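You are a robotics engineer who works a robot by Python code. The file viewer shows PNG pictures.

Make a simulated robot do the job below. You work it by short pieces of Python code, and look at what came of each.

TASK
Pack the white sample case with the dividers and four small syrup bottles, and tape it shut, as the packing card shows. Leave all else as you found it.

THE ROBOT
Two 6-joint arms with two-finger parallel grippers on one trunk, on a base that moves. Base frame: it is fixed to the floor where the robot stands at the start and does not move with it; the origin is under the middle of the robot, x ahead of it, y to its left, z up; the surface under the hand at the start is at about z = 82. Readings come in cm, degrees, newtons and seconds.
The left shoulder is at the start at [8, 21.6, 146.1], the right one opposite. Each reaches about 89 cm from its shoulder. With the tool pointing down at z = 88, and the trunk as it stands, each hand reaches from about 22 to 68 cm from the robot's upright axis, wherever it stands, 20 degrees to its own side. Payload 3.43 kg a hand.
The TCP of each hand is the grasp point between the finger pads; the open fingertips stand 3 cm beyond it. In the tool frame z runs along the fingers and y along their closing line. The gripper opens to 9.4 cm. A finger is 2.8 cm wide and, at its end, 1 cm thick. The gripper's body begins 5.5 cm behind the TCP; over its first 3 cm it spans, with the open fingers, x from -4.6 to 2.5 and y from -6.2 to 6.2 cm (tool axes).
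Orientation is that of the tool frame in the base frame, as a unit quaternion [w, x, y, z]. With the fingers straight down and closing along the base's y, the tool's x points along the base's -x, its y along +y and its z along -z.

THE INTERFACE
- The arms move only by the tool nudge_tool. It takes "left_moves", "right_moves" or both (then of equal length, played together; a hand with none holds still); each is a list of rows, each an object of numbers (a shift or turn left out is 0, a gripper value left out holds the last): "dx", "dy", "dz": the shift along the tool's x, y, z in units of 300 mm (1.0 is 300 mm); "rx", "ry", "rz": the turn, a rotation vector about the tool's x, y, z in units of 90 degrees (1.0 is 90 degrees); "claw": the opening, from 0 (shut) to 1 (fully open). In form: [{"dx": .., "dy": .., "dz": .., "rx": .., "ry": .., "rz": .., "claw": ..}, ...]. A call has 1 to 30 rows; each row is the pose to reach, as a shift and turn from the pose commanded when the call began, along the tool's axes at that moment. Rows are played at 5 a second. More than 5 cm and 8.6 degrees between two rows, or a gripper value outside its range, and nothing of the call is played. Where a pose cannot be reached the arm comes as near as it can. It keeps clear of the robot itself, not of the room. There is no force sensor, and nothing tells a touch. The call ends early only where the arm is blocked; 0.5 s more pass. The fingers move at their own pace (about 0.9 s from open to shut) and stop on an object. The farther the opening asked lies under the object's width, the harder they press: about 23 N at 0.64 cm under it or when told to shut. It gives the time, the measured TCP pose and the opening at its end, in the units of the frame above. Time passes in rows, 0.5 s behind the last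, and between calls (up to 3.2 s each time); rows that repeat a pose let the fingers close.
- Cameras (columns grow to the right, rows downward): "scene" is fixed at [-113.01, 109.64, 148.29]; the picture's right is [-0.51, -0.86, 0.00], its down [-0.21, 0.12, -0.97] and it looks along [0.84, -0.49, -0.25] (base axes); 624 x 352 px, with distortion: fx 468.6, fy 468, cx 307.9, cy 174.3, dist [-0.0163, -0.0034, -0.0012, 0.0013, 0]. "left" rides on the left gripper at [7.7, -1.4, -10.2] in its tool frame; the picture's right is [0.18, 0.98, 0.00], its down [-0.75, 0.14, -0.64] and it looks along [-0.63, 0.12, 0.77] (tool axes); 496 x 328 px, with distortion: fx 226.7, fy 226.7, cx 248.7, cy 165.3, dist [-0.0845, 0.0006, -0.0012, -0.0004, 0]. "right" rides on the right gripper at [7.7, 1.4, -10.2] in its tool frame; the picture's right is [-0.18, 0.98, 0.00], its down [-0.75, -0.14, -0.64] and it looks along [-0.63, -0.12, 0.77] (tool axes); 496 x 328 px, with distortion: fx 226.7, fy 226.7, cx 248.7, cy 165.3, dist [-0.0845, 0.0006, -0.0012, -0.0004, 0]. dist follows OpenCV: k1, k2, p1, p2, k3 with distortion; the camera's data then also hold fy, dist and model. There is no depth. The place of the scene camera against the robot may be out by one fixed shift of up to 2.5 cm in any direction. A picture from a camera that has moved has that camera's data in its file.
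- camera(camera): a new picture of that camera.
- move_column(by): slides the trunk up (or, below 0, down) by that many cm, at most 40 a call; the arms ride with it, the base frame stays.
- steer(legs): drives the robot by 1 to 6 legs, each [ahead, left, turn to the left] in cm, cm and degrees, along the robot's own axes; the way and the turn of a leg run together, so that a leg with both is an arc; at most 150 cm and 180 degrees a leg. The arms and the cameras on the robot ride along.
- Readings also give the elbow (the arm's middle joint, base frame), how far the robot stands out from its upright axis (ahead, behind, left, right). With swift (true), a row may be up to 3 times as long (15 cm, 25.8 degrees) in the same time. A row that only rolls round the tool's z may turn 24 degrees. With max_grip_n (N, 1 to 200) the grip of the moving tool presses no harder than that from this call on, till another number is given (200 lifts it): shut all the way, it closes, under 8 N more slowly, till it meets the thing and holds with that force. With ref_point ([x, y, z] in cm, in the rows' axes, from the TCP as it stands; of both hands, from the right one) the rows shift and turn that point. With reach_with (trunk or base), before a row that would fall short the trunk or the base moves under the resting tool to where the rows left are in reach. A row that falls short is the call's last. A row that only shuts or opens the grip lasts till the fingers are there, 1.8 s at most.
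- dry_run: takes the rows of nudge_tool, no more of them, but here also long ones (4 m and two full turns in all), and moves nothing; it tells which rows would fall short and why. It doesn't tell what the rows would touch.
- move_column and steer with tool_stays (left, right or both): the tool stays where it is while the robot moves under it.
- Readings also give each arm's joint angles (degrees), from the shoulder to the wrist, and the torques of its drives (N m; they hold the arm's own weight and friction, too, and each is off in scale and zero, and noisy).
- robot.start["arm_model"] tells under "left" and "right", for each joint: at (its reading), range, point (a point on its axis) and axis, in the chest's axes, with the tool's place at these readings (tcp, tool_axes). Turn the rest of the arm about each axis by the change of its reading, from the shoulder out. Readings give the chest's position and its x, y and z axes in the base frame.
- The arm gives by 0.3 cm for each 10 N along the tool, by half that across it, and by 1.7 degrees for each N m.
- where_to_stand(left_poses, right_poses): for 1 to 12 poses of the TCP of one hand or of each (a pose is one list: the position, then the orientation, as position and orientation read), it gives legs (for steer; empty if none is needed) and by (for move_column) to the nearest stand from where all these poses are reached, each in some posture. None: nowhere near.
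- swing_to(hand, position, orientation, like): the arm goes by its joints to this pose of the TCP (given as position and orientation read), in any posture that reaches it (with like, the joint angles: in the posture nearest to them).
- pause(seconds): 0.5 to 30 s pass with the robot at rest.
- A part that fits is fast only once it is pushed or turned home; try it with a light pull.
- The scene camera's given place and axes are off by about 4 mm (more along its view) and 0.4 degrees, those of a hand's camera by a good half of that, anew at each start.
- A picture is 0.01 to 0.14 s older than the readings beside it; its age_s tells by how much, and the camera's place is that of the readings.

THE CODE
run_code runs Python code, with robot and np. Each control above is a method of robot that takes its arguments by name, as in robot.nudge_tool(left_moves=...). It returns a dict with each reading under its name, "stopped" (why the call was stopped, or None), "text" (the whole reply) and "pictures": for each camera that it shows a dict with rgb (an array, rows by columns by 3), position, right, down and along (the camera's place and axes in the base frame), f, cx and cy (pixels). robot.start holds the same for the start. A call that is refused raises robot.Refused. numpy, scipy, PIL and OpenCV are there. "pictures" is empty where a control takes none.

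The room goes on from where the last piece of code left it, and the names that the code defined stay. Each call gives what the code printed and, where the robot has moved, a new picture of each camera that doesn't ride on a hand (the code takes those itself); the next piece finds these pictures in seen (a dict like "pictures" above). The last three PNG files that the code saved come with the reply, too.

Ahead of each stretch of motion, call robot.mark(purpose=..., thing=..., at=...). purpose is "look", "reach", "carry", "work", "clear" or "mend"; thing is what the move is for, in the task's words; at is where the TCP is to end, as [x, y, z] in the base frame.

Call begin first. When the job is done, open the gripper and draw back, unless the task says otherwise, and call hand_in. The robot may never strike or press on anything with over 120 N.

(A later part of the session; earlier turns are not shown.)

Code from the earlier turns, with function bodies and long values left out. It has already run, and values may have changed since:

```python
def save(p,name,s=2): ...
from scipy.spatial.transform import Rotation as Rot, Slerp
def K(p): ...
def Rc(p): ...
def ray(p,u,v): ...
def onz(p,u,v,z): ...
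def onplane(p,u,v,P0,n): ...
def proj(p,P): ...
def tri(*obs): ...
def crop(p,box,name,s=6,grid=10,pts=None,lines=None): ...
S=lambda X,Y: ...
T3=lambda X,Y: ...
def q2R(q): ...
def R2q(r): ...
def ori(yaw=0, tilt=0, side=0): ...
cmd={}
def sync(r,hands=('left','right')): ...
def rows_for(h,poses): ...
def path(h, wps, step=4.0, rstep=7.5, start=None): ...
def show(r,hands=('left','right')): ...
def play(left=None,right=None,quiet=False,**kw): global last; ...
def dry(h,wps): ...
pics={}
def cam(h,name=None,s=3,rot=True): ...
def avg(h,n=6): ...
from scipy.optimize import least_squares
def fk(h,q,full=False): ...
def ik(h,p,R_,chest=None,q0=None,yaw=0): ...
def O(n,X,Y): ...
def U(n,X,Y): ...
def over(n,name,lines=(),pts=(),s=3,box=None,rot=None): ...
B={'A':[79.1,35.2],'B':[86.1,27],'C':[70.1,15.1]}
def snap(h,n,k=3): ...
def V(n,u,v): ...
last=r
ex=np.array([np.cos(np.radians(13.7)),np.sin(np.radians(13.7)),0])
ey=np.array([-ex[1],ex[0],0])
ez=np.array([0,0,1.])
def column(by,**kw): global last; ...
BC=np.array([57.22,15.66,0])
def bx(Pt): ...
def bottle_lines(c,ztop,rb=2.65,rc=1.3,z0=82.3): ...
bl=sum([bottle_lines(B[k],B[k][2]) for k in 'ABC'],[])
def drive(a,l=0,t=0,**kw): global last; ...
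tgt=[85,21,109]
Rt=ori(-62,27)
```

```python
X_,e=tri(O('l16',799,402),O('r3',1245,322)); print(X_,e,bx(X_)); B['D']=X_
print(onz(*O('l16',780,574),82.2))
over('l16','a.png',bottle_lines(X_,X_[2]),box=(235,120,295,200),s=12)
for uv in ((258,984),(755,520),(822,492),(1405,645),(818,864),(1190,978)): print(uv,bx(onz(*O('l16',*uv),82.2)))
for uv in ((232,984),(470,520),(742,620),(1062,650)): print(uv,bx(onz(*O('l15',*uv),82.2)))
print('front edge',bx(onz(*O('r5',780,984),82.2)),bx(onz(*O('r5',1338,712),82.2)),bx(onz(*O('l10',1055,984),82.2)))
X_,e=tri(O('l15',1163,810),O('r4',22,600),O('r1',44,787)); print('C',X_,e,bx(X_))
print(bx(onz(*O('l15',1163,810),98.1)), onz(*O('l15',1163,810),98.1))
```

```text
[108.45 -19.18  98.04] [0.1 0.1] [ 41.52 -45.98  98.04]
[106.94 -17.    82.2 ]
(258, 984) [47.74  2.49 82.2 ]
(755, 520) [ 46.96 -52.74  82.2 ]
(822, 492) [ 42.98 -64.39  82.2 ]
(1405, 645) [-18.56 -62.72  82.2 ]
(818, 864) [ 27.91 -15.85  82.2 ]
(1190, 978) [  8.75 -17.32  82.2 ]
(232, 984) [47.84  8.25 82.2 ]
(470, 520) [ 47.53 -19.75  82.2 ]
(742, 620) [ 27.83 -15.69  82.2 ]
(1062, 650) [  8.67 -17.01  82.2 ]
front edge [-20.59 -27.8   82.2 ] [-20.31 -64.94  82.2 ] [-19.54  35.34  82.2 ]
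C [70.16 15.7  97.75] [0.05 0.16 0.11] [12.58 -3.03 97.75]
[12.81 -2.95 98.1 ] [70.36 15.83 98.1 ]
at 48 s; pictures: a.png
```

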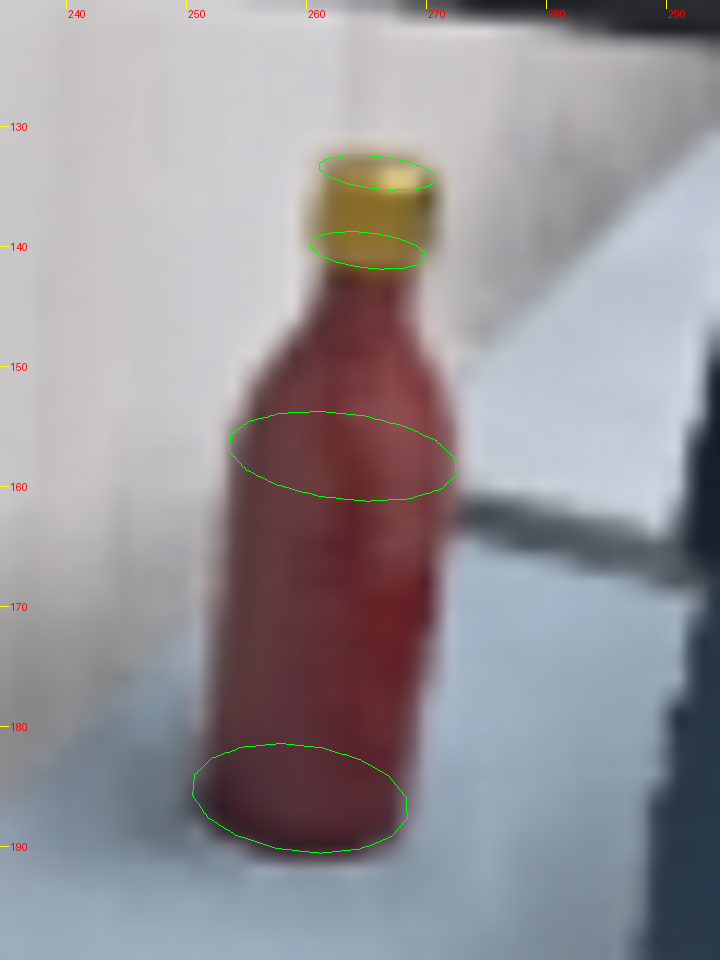

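```python
Rb=ori(13.7,15); zb=Rb.apply([0,0,1.])
def grasp_pt(c,R_=None): return np.array([c[0],c[1],97.2])-1.4*(zb if R_ is None else R_.apply([0,0,1.]))
GB=grasp_pt([86.8,27.9]); print(GB,ik('left',GB,Rb))
robot.mark(purpose='reach',thing='small syrup bottle',at=GB.tolist())
r=play(left=path('left',[(GB+[0,0,5],Rb,0.6)],rstep=8.3))
snap('left','l17')
over('l17','a.png',bottle_lines([86.8,27.9],98.1,rc=1.35),box=(180,150,320,300),s=7)
```

```text
[86.45 27.81 98.55] (array([  4.69,  45.66,   0.  ,  46.09,  -2.38, -76.96,   9.25]), np.float64(5.161149404017585e-14))
t 50.5 stopped None
left [86.62, 27.79, 103.5] gap 5.6 err [ 0.17 -0.02 -0.05] [-0.04 -0.29  0.08] 
   q [4.9, 45.6, 0.0, 55.3, -2.2, -85.8, 8.8] tq [0.99, 27.26, -0.92, 8.37, -0.31, 0.14, -0.24]
at 50 s; pictures: scene, l17.png, a.png
```

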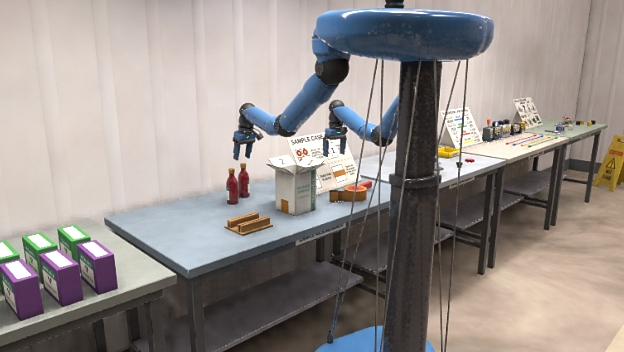

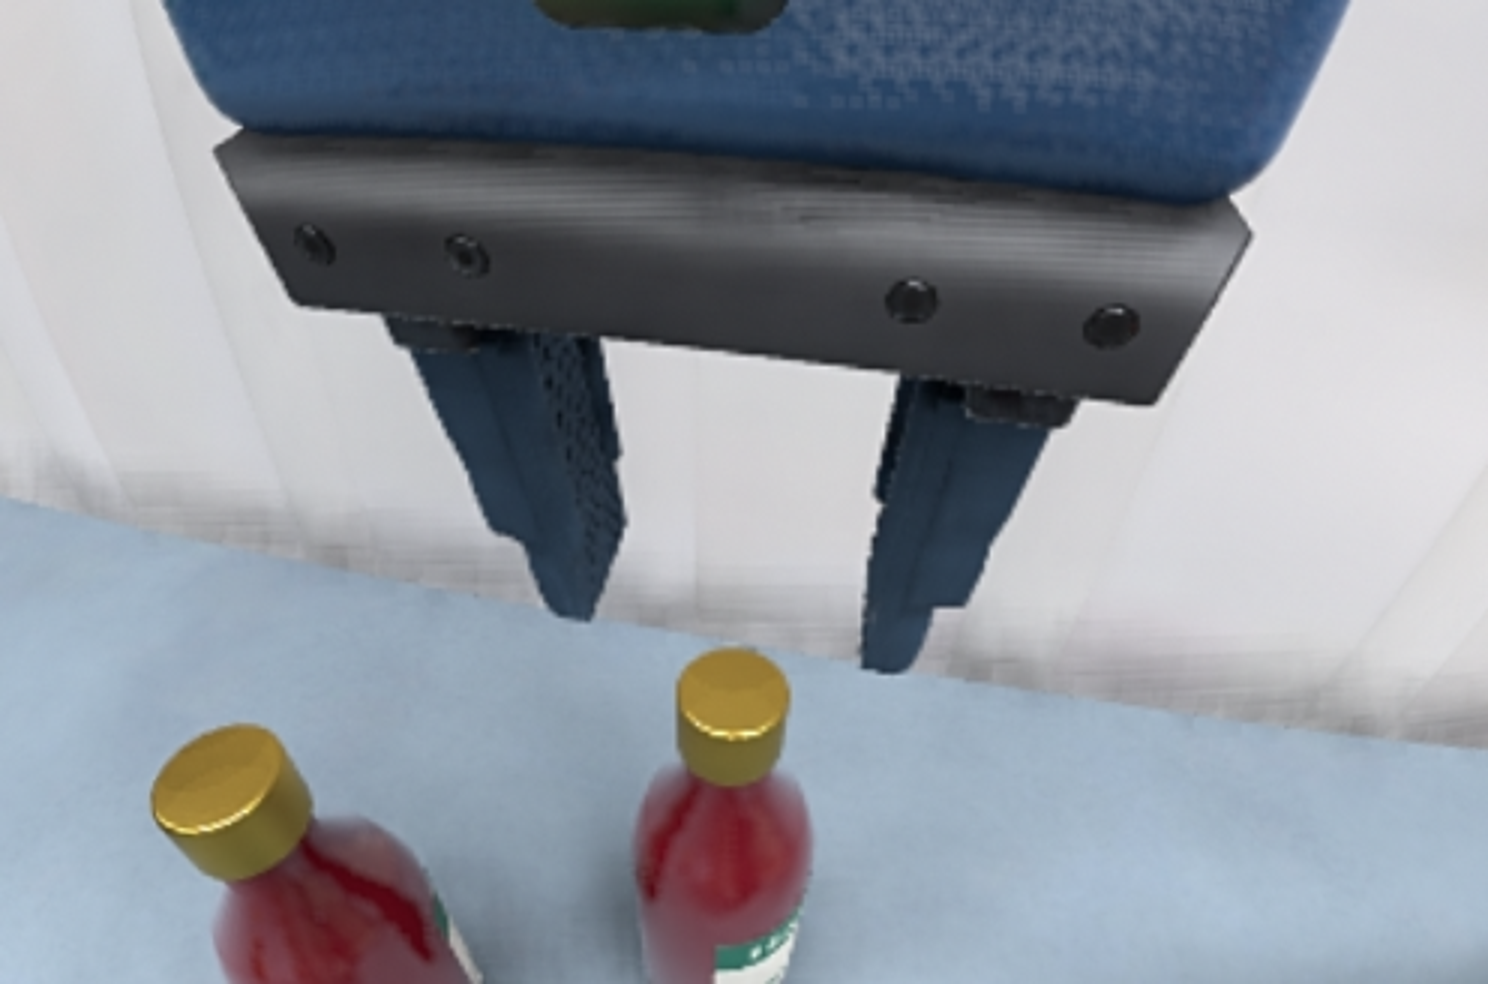

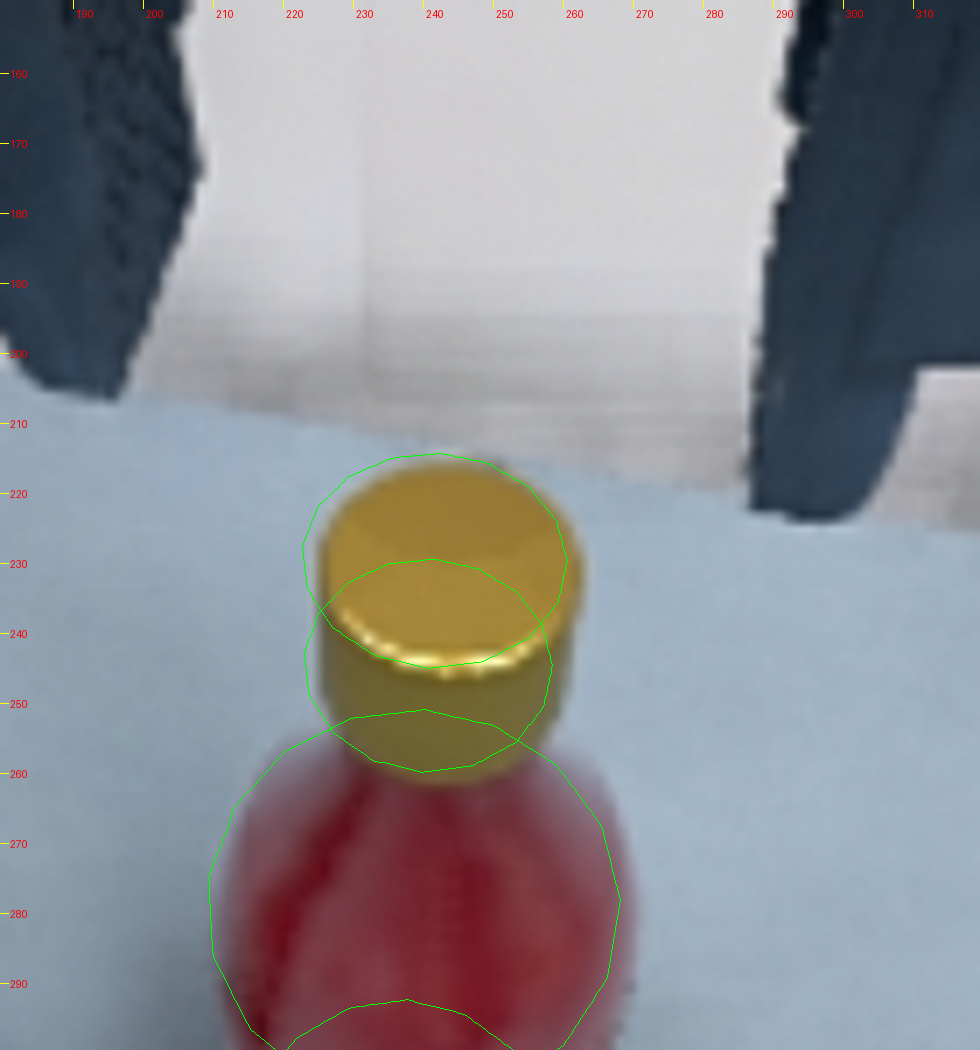

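```python
def o(n,X,Y): return (n,495.5-X/3,327.5-Y/3)
def u_(n,X,Y): return (n,X/3-.5,Y/3-.5)
def v_(n,u,v): return (n,495-u,327-v)
TR=dict(
 farTL=[v_('l0',95.5,216.5),v_('l1',118.4,236.8),v_('l2',204.8,281.4),v_('l4',220.5,280.5)],
 farTR=[v_('l0',228.5,211.9),v_('l1',231.4,233.6),v_('l2',233.9,168.8)],
 nearTL=[v_('l0',64.5,308.1),v_('l1',97.6,316.5),v_('l2',294.8,297.4),v_('l6',193,242.5),o('l4',1157,928)],
 nearTR=[v_('l0',229.6,308.5),v_('l1',233.6,315.4),v_('l6',301.8,263.2)],
 mR=[v_('l0',152.8,311.2),v_('l1',171.4,317),v_('l2',298.8,221.2),v_('l6',253.3,254.7),o('l4',1103,561)],
 rackNL=[v_('l6',193,286),v_('l7',188,278),v_('l8',175.2,265.7),v_('l9',258.7,311),v_('l10',259,313)],
 flap2L=[o('r3',545,580),o('r2',177,665),o('l11',372,745),o('l12',198,591),o('l14',275,655),o('l6',1362,326)],
 flap2R=[o('r3',806,579),o('r2',401,644),o('l1',1400,286),v_('l11',170,157.5),o('r5',138,321)],
 flap1Lfar=[o('r3',386,700),o('r2',15,771),o('l6',1272,404),o('l12',287,963)],
 foot=[o('r3',900,570),o('l15',742,620),o('l16',818,864),v_('l11',146.5,177.5)],
 A=[o('l2',209,270),o('l4',134,96),o('l9',133,197),o('l10',146,217),o('r2',217,583),o('l17',217,779)],
 B=[o('l9',197,113),o('l11',71,663),o('r1',111,659),o('r4',20,392),o('r5',123,282),v_('l17',244,230.3)],
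 C=[o('r4',22,600),o('r1',44,787),o('r5',161,402),o('l15',1163,810)],
 D=[o('l16',799,402),o('r3',1245,322)],
 hub=[o('r4',787,972),o('r5',757,686),u_('r0',470,158),o('l11',914,414),o('l15',1306,463)],
 cardBL=[o('r2',688,893),o('r3',975,800),o('r4',453,754)],
 cardTL=[o('r2',611,417),o('l1',1443,85)],
)
names=sorted({t[0] for v in TR.values() for t in v}); keys=list(TR)
def corr(p,m,e=None):
    R_=Rc(p); pos=np.array(p['position'],float)+R_.T@m[:3]
    R2=Rot.from_rotvec(np.radians(m[3:])).as_matrix()@R_
    if e is not None: pos=pos+e[:3]; R2=R2@Rot.from_rotvec(np.radians(e[3:])).as_matrix()
    q=dict(p); q['position']=pos; q['right'],q['down'],q['along']=R2; return q
X0=np.array([tri(*[(pics[n],a,b) for n,a,b in TR[k]])[0] for k in keys])
toolcam=dict(pics['l0']); Rl0=q2R(robot.start['left_orientation'])
toolcam['position']=Rl0.inv().apply(pics['l0']['position']-np.array(robot.start['left_position']))
for k in ('right','down','along'): toolcam[k]=Rl0.inv().apply(pics['l0'][k])
print(toolcam['position'])
def res(x):
    ml,mr=x[:6],x[6:12]; E=x[12:12+6*len(names)].reshape(-1,6); Xs=x[12+6*len(names):].reshape(-1,3)
    C={n:corr(pics[n],ml if n[0]=='l' else mr,E[i]) for i,n in enumerate(names)}
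    out=[np.r_[ml[:3]/.2,ml[3:]/.3,mr[:3]/.2,mr[3:]/.3],(E/[.1,.1,.1,.12,.12,.12]).ravel()]
    for k,X_ in zip(keys,Xs):
        for n,a,b in TR[k]: out.append((proj(C[n],X_)[0]-[a,b])/.7)
    tcm=corr(toolcam,ml)
    for (uu,vv,zz) in ((220.4,279.8,.8),(232.7,310,12.8),(233.5,225.5,1.0),(239.3,279.7,13.0),(241,214.3,3.0)):
        out.append([onz(tcm,495-uu,327-vv,zz)[1]/.04])
    out.append([(Xs[keys.index(k)][2]-Xs[keys.index('A')][2])/.02 for k in 'BCD'])
    return np.concatenate(out)
s=least_squares(res,np.r_[np.zeros(12+6*len(names)),X0.ravel()],loss='soft_l1',max_nfev=25)
ML,MR=s.x[:6],s.x[6:12]; print(ML,MR,np.sqrt(np.mean(s.fun**2)))
XS=dict(zip(keys,s.x[12+6*len(names):].reshape(-1,3)))
for k in keys: print(k,XS[k],bx(XS[k]))
EE=dict(zip(names,s.x[12:12+6*len(names)].reshape(-1,6)))
for n in ('l11','l15','l17'): print(n,EE[n])
```

```text
[  7.69  -1.32 -10.27]
[-0.19 -0.14 -0.04  0.15  0.03 -0.04] [ 0.13  0.19  0.06  0.01 -0.06 -0.23] 0.4459591341720987
farTL [49.95 48.81 94.61] [ 0.79 33.92 94.61]
farTR [52.71 37.3  94.61] [ 0.75 22.09 94.61]
nearTL [42.79 47.08 94.66] [-6.58 33.95 94.66]
nearTR [45.6  35.58 94.37] [-6.57 22.1  94.37]
mR [44.32 40.66 94.63] [-6.62 27.34 94.63]
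rackNL [40.   48.05 82.4 ] [-9.06 35.55 82.4 ]
flap2L [ 66.7   23.93 103.97] [ 11.17   5.79 103.97]
flap2R [ 69.4   12.67 104.06] [ 11.12  -5.79 104.06]
flap1Lfar [ 59.83  28.06 103.68] [  5.47  11.43 103.68]
foot [87.97  6.6  81.75] [ 27.73 -16.08  81.75]
A [79.59 36.15 98.14] [26.58 14.61 98.14]
B [86.64 27.55 98.14] [31.4   4.58 98.14]
C [70.28 15.78 98.14] [12.71 -2.98 98.14]
D [107.96 -18.75  98.14] [ 41.15 -45.45  98.14]
hub [ 56.69 -16.3   87.15] [ -8.09 -30.92  87.15]
cardBL [68.88  0.39 83.94] [  7.71 -17.59  83.94]
cardTL [ 83.75   5.37 108.62] [ 23.34 -16.28 108.62]
l11 [ 0.04  0.03 -0.01 -0.01  0.03 -0.  ]
l15 [ 0.06 -0.07  0.01  0.04  0.03  0.01]
l17 [-0.03  0.08  0.   -0.02 -0.01 -0.02]
at 50 s; pictures: none, as the robot has not moved
```

```python
def fix(p,h): 
    if p.get('fixed'): return p
    q=corr(p,ML if h=='left' else MR); q['fixed']=True; return q
for n in list(pics):
    if n[0] in 'lr': pics[n]=fix(pics[n],'left' if n[0]=='l' else 'right')
_snap=snap
def snap(h,n,k=3):
    p=_snap(h,n,k)
    if h!='scene':
        pics[n]=fix(p,h); pics[n]['tcp']=np.array(last[h+'_position']); pics[n]['Rt']=q2R(last[h+'_orientation'])
    return pics[n]
c=onz(*V('l17',244,230.3),98.14); err=np.array(last['left_position'])-cmd['left'][0]; print(c,err, onz(*O('l17',217,779),98.14))
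GB=grasp_pt(c-err); print(GB)
r=play(left=path('left',[(GB+[0,0,3],Rb,0.5,2),(GB,Rb,0.5,1.5)])+[(GB,Rb,0.0)])
snap('left','l18')
robot.mark(purpose='carry',thing='small syrup bottle',at=[60.8,13.5,99.1])
up=np.array([GB[0],GB[1]-4,121.5]); print(ik('left',up,Rb))
r=play(left=path('left',[(GB+[0,0,2],Rb,None,1),(GB+[0,0,8],Rb,None,3),(up,Rb,None,3.5)]))
snap('left','l19'); pics['s8']=avg('scene',6)
over('s8','a.png',box=(205,90,325,220),s=7)
```

```text
[86.68 27.44 98.14] [ 0.17 -0.02 -0.05] [79.62 36.06 98.14]
[86.15 27.38 98.55]
t 52.5 stopped None
left [86.39, 27.39, 98.48] gap 2.6 err [ 0.24  0.01 -0.07] [-0.17 -0.19  0.06] 
   q [4.5, 45.1, 0.0, 47.2, -2.3, -77.4, 9.5] tq [0.2, 27.39, -0.92, 8.15, -0.32, 0.13, -0.19]
(array([   0.48,   55.01,    0.  ,   70.2 ,   -3.62, -110.57,   11.51]), np.float64(1.639358148915677e-10))
t 55.1 stopped None
left [86.37, 23.35, 121.49] gap 2.6 err [ 0.22 -0.03 -0.01] [-0.06 -0.17  0.08] 
   q [0.7, 55.0, 0.0, 70.6, -3.5, -110.8, 11.4] tq [0.64, 32.0, -0.81, 9.46, -0.35, 0.41, -0.21]
at 55 s; pictures: scene, l18.png, l19.png, a.png
```

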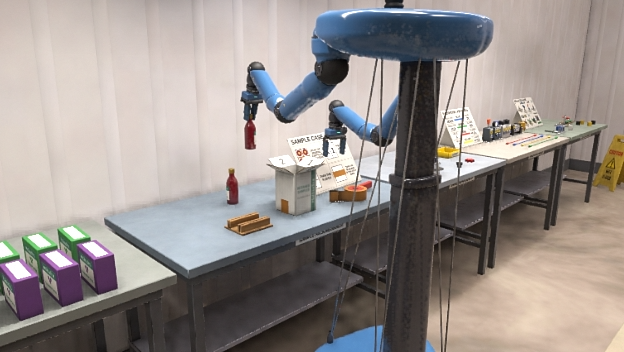

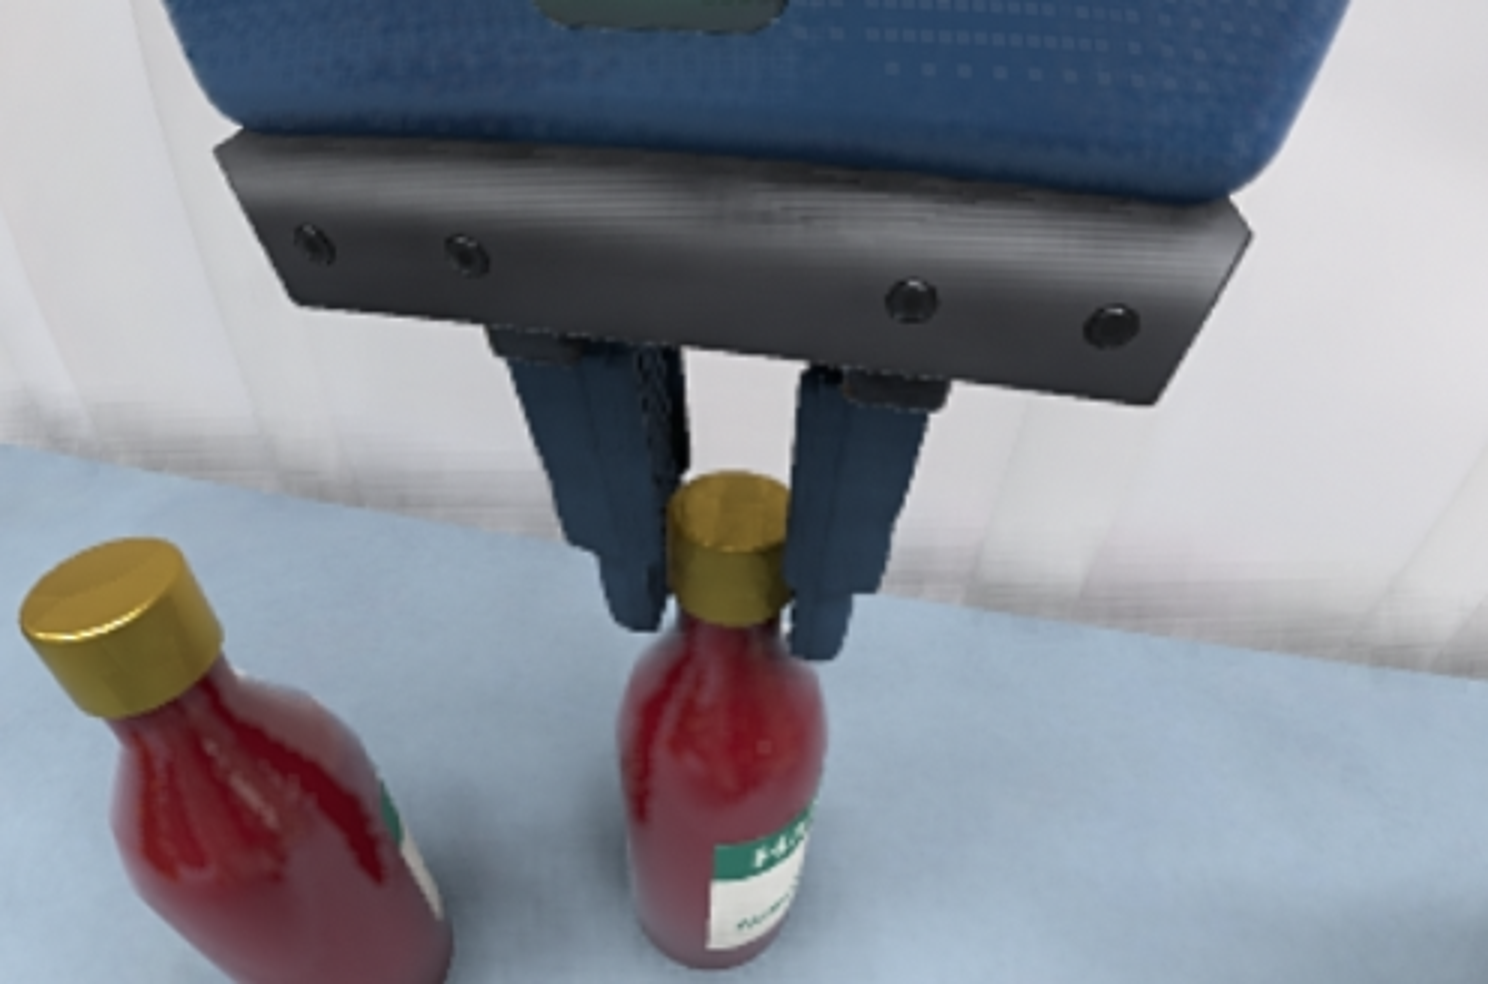

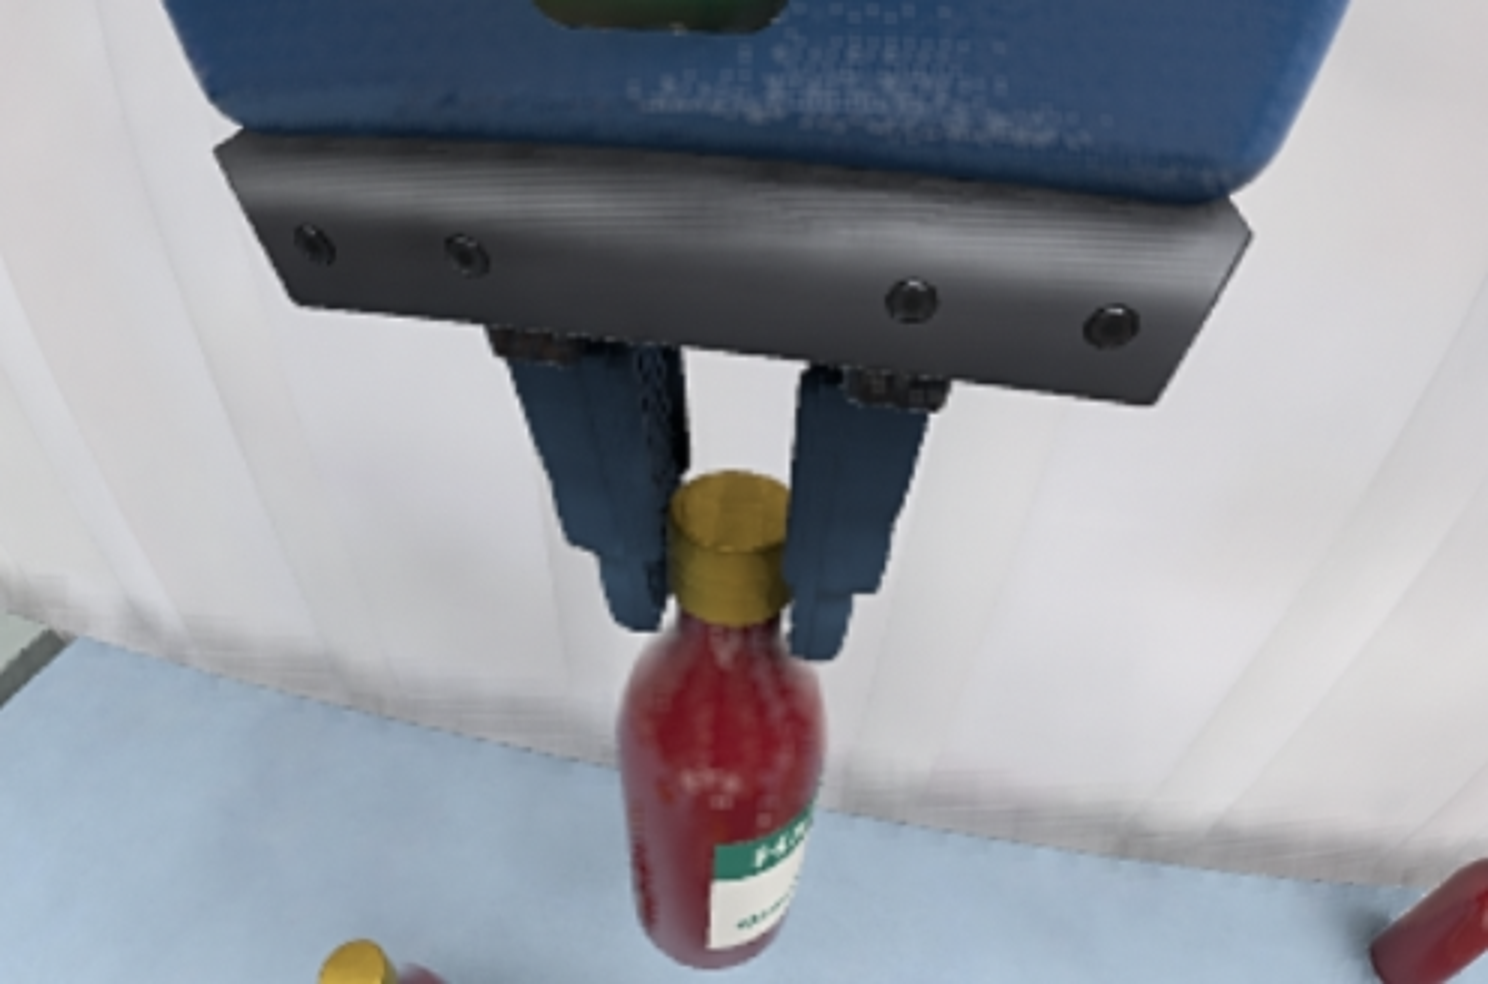

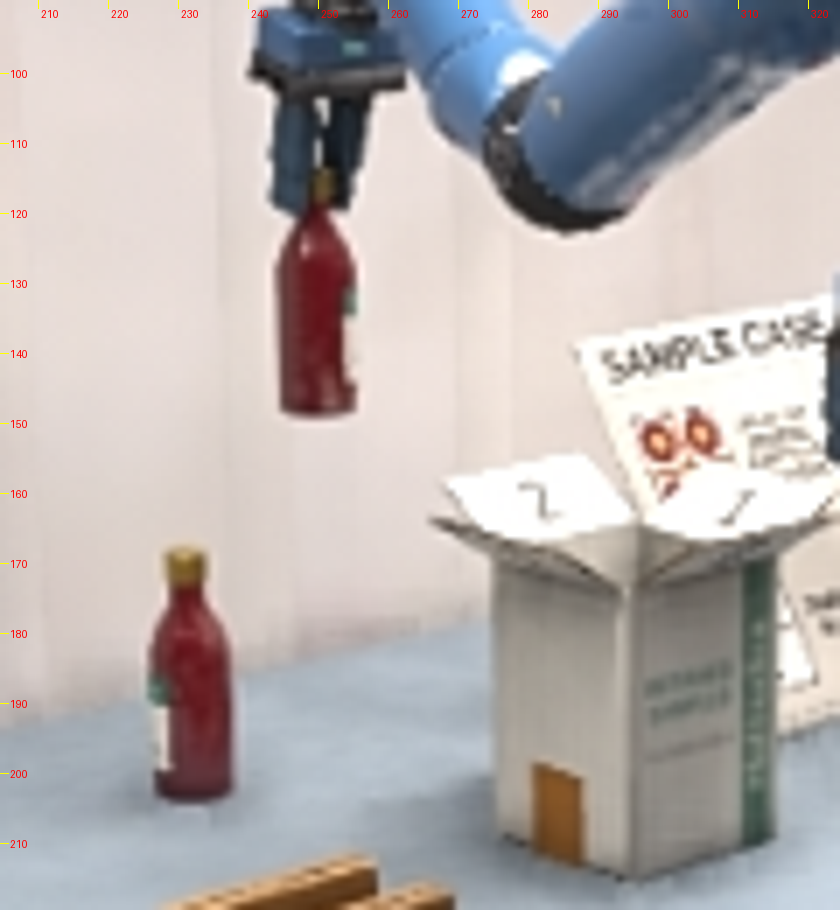

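```python
for n,(X_,Y_,z) in dict(xl=(610,658,94.6),xr=(913,711,94.6),far=(780,557,94.6),ctr=(758,685,94.6),nr=(738,805,94.6),rimFR=(637,445,100),rimFL=(505,772,100),rimNL=(968,861,100)).items(): print(n,bx(onz(*O('l14',X_,Y_),z)))
for n,(u,v,z) in dict(far1=(199.5,218,100.3),far2=(181.5,272,100.3),nr1=(305.5,232,100.3),nr2=(303,297,100.3),l1=(183,277,100),l2=(300,299.5,100),seam1=(217,263.7,82.5),seam2=(282,277,82.5)).items(): print(n,bx(onz(*V('l11',u,v),z)))
def inhand(n,u,v):
    p=pics[n]; c=onz(*V(n,u,v),98.14); return c-p['tcp']
offB=inhand('l18',244.3,169.3); print('cap top from tcp',offB,offB@ex,offB@ey)
p=pics['l18']; over('l18','a.png',bottle_lines(p['tcp']+offB,98.14,rc=1.35,z0=82.2),box=(190,140,300,328),s=6)
r=drive(-27)
```

```text
xl [ 5.67  0.04 94.6 ]
xr [-5.88  0.07 94.6 ]
far [-0.07 -5.81 94.6 ]
ctr [-0.12  0.06 94.6 ]
nr [-0.18  4.44 94.6 ]
rimFR [  5.72  -6.21 100.  ]
rimFL [  5.88   6.23 100.  ]
rimNL [ -6.44   6.2  100.  ]
far1 [  5.99  -0.34 100.3 ]
far2 [  5.97   5.93 100.3 ]
nr1 [ -6.52  -0.89 100.3 ]
nr2 [ -6.53   5.96 100.3 ]
l1 [  5.74   6.32 100.  ]
l2 [ -6.31   6.18 100.  ]
seam1 [ 5.64 -0.06 82.5 ]
seam2 [-6.15  0.05 82.5 ]
cap top from tcp [ 0.56  0.16 -0.34] 0.5809744898098437 0.02175975519164842
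base [-14.25, 0.56, -0.3] chest [-14.37, 0.2, 143.65] None
t 57.6 stopped None
left [58.84, 23.31, 121.84] gap 2.6 err [0. 0. 0.] [-0.01 -0.17 -0.26] 
   q [0.7, 55.0, 0.0, 70.6, -3.5, -110.9, 11.4] tq [0.75, 31.76, -0.83, 9.69, -0.39, 0.42, -0.2]
right [46.52, -15.51, 103.31] gap 9.4 err [0. 0. 0.] [ 0.14 -0.11 -0.45] 
   q [-7.0, 30.0, 0.0, 83.9, -0.2, -109.8, 1.6] tq [-1.35, 17.6, -0.85, 7.33, -0.39, 0.3, 0.18]
at 58 s; pictures: scene, a.png
```

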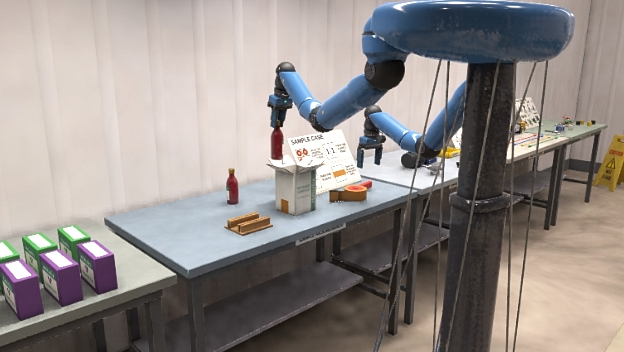

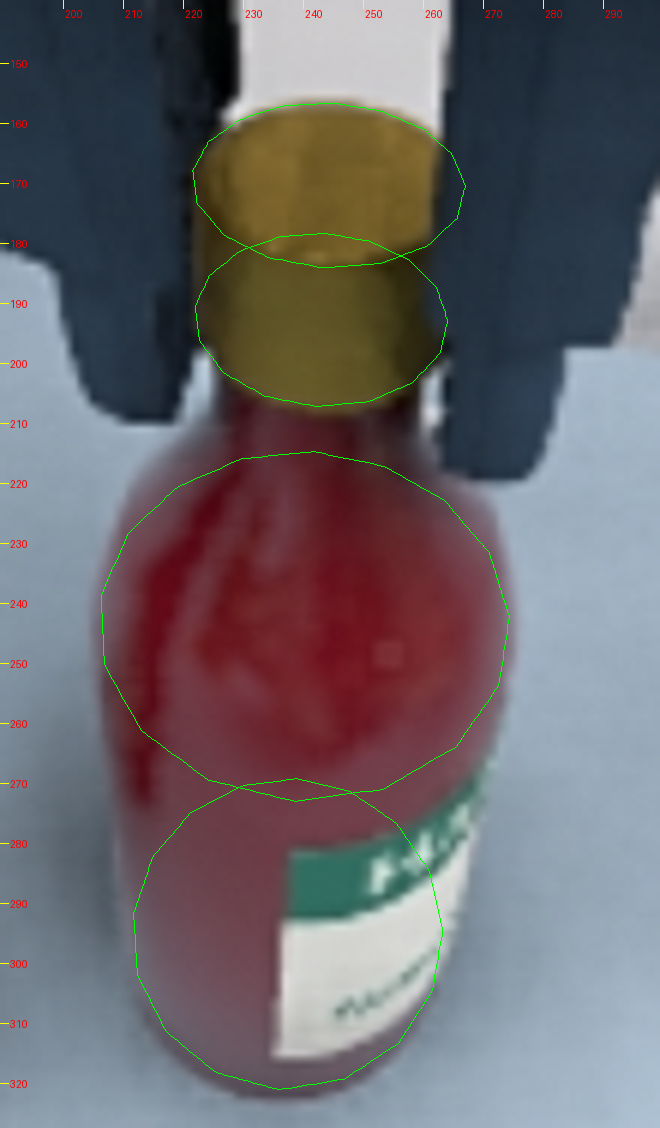

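```python
cmd['left'][0][2]=121.6
def W(a,b,z): return BC+a*ex+b*ey+z*ez
def tcp_for(a,b,zb_,off=0.52): return W(a-off,b,zb_+16.33)
robot.mark(purpose='carry',thing='small syrup bottle',at=tcp_for(2.95,-3.1,82.6).tolist())
pp=path('left',[(tcp_for(2.4,-1.5,104),Rb),(tcp_for(2.5,-2.7,100.5),Rb,None,2.5),(tcp_for(2.9,-3.05,96.3),Rb,None,1.5)],step=3)
print([round(float(ik('left',p_,R_)[1]),2) for p_,R_,c in pp],ik('left',tcp_for(2.95,-3.1,82.6),Rb))
r=play(left=pp)
def boxlines(c=(-0.26,0.02),x=(-0.12,0.06),h=6.15):
    L_=[]
    q=[(-1,-1),(1,-1),(1,1),(-1,1)]
    for i in range(4):
        a,b=q[i],q[(i+1)%4]; L_.append((W(c[0]+h*a[0],c[1]+h*a[1],100.1),W(c[0]+h*b[0],c[1]+h*b[1],100.1),(255,0,0)))
    L_+=[(W(x[0]-5.83,x[1],94.6),W(x[0]+5.83,x[1],94.6),(0,0,255)),(W(x[0],x[1]-5.83,94.6),W(x[0],x[1]+5.83,94.6),(0,0,255))]
    return L_
p=snap('left','l20')
def held(p,off=0.52): 
    c=p['tcp']+off*ex; return bottle_lines(c,p['tcp'][2]-.36,rb=2.72,rc=1.35,z0=p['tcp'][2]-16.33)[:16]
over('l20','a.png',boxlines()+held(p),box=(120,180,330,328),s=7)
```

```text
[0.0, 0.0, 0.0, 0.0, 0.0, 0.0, 0.0, 0.0] (array([ -9.04,  52.04,   0.  ,  34.54,  -6.  , -72.81,  23.82]), np.float64(9.45443154871346e-13))
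t 59.8 stopped None
left [60.32, 13.14, 112.67] gap 2.6 err [ 0.07 -0.12  0.04] [-0.03 -0.04 -0.27] 
   q [-8.7, 52.4, 0.0, 59.0, -5.7, -97.2, 21.1] tq [0.61, 33.25, -0.94, 10.6, -0.44, 0.28, -0.18]
at 60 s; pictures: scene, l20.png, a.png
```

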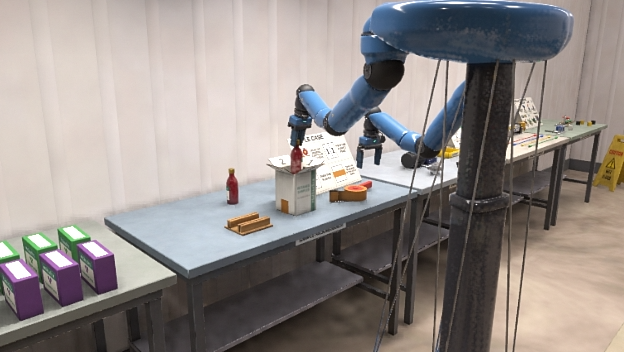

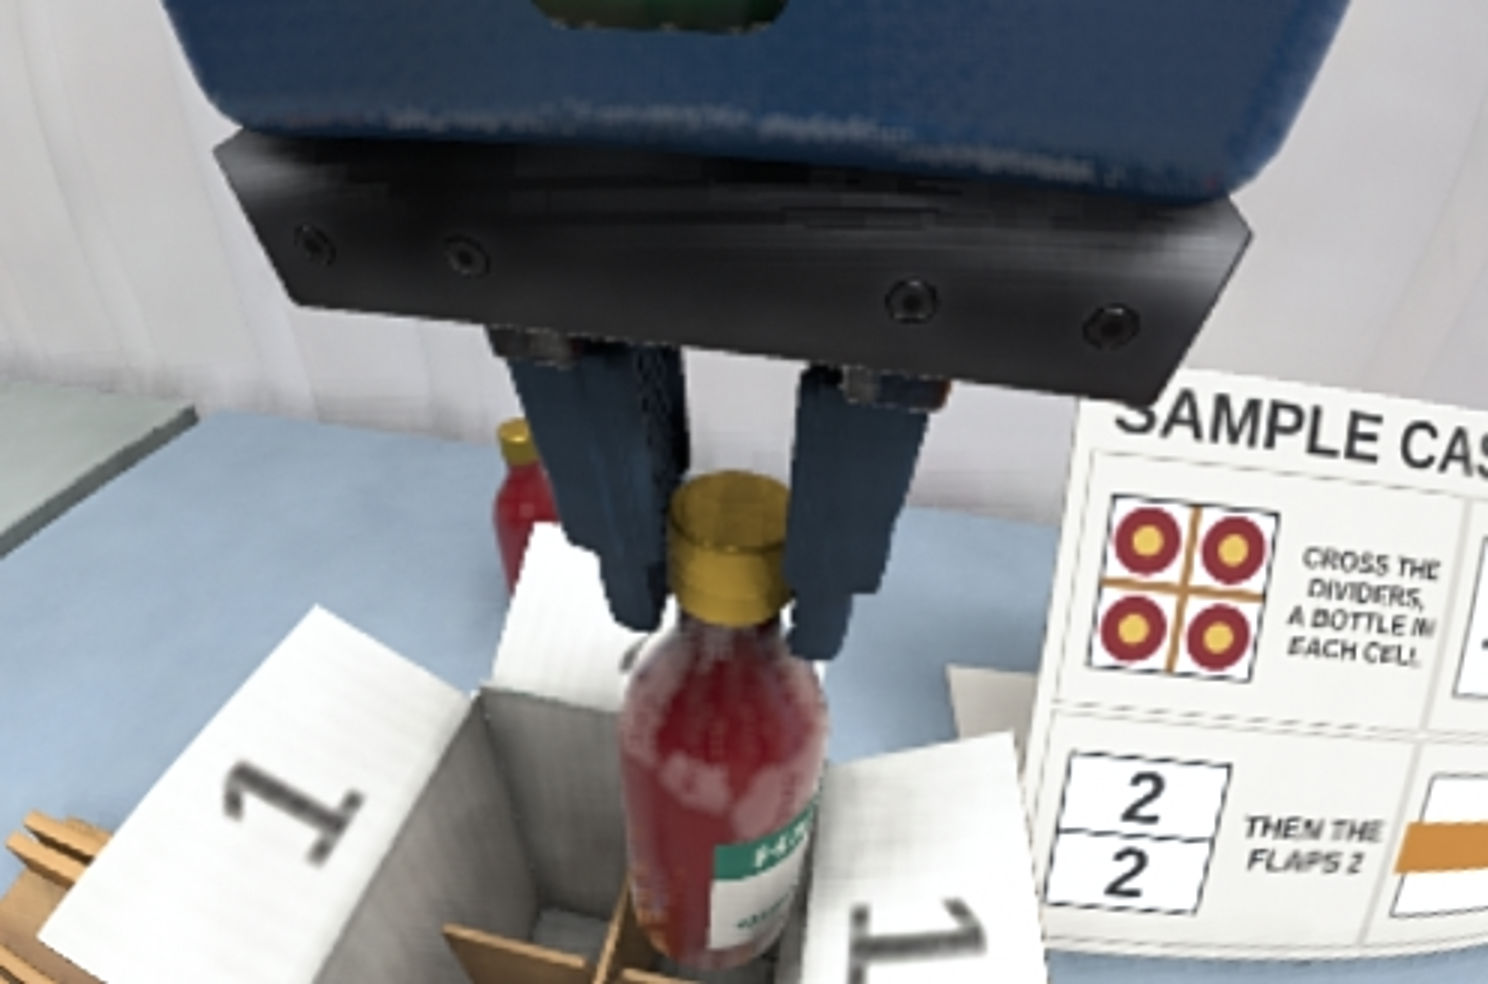

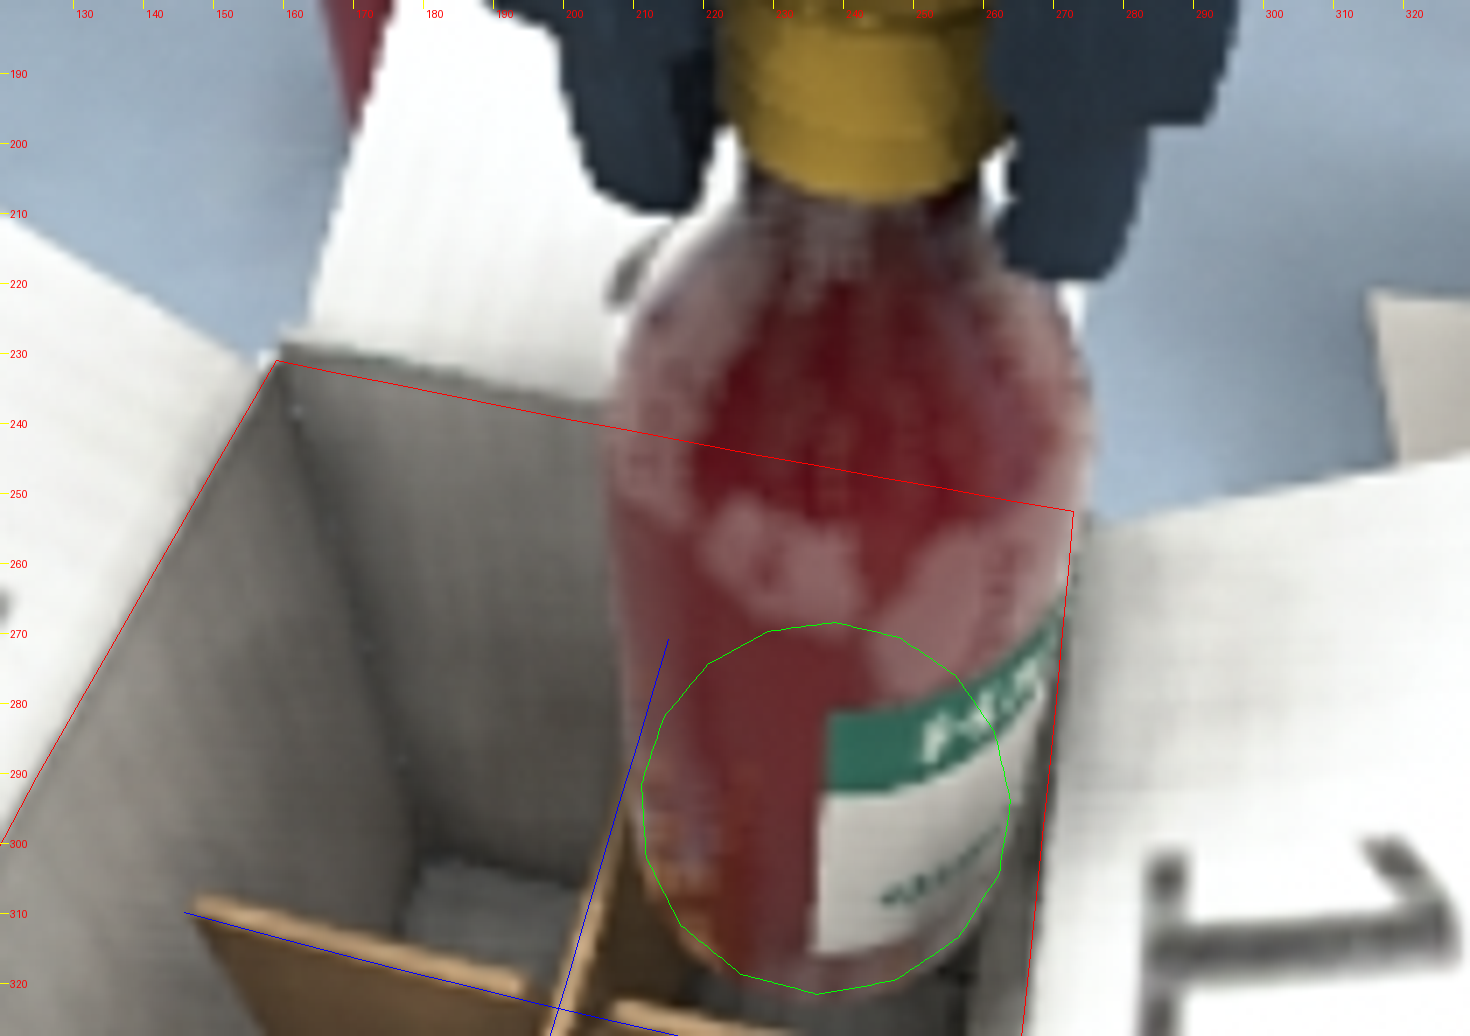

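```python
cell=(3.02,-3.05)
r=play(left=path('left',[(tcp_for(*cell,95.3),Rb,None,1),(tcp_for(*cell,93),Rb,None,0.8),(tcp_for(*cell,84.5),Rb,None,2.2),(tcp_for(*cell,82.7),Rb,None,0.9)]))
snap('left','l21');
```

```text
t 62.4 stopped None
left [60.45, 13.24, 99.36] gap 2.6 err [ 0.08 -0.05  0.33] [-0.21 -0.53 -0.18] 
   q [-8.6, 50.4, 0.0, 38.4, -5.9, -74.5, 23.4] tq [-0.35, 29.45, -0.9, 9.3, -0.39, 0.0, -0.15]
at 62 s; pictures: scene, l21.png
```

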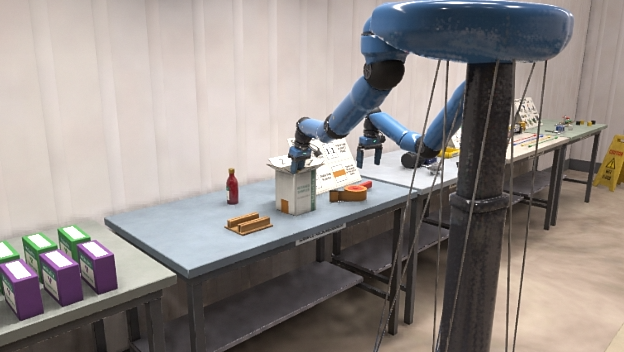

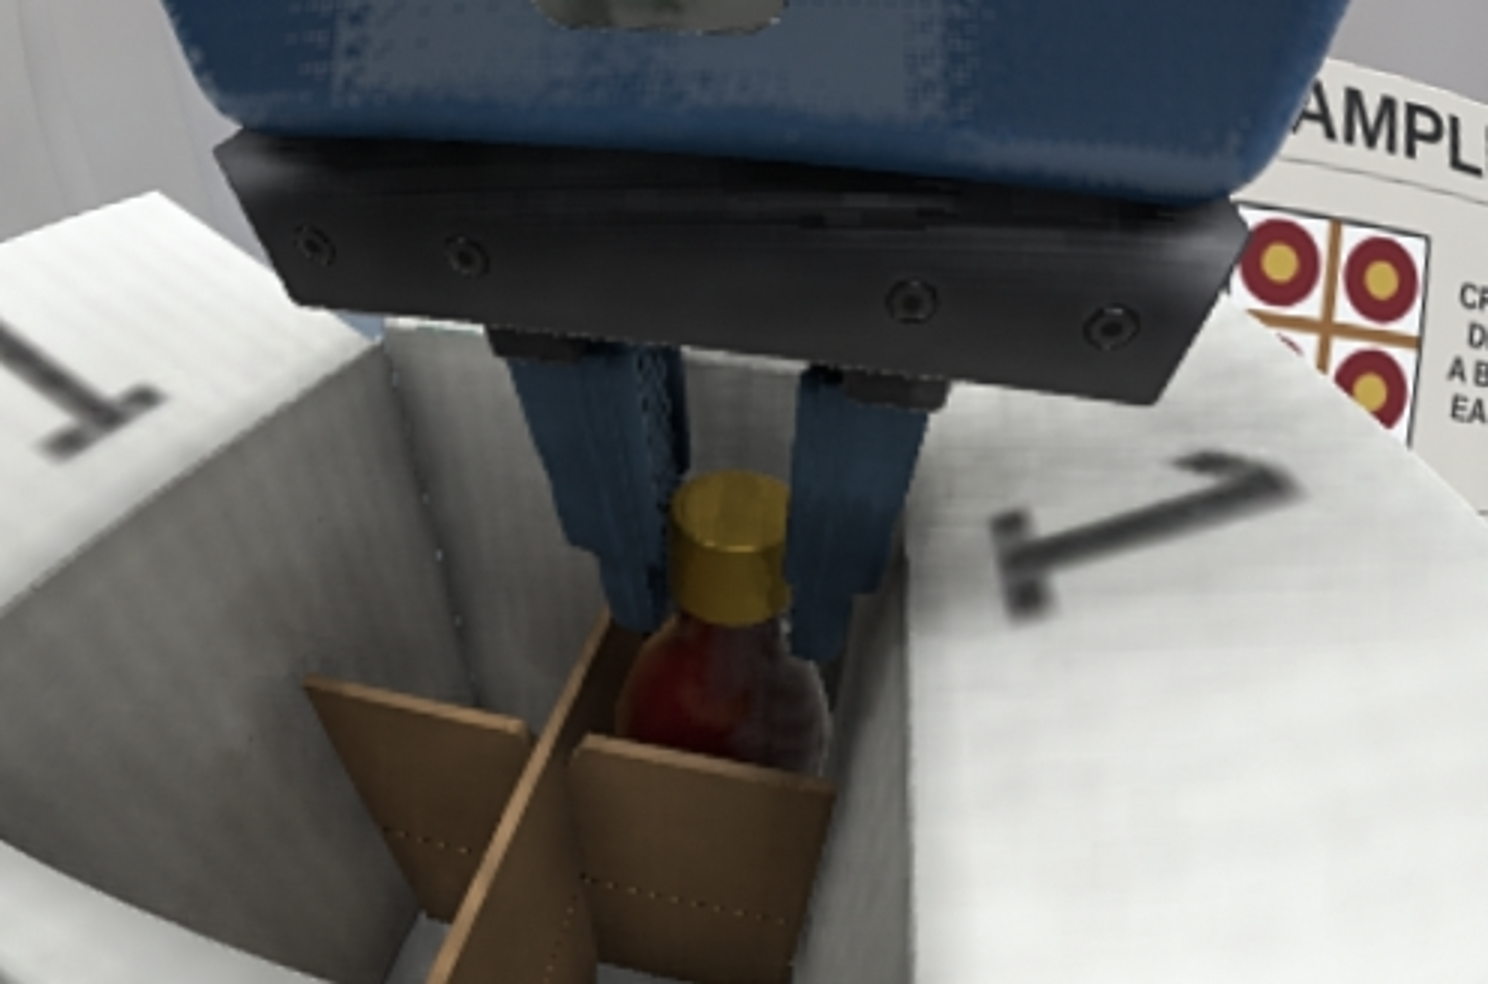

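```python
p0=cmd['left'][0]+[0,0,.15]
robot.mark(purpose='clear',thing='small syrup bottle',at=(p0+[0,0,10]).tolist())
r=play(left=[(p0,Rb,None),(p0,Rb,0.345)]+path('left',[(p0+0.1*ey+[0,0,3],Rb,0.345,1.5),(p0+[-.5,3,10],Rb,0.55,3.5)],start=(p0,Rb)))
p=snap('left','l22'); over('l22','a.png',boxlines(),box=(120,130,380,328),s=5)
```

```text
t 64.6 stopped None
left [59.97, 16.26, 109.23] gap 5.13 err [ 0.1  -0.03  0.05] [ 0.1  -0.02 -0.37] 
   q [-5.9, 49.2, 0.0, 58.8, -5.1, -93.7, 18.7] tq [0.98, 28.31, -0.86, 8.63, -0.45, 0.0, -0.21]
at 65 s; pictures: scene, l22.png, a.png
```

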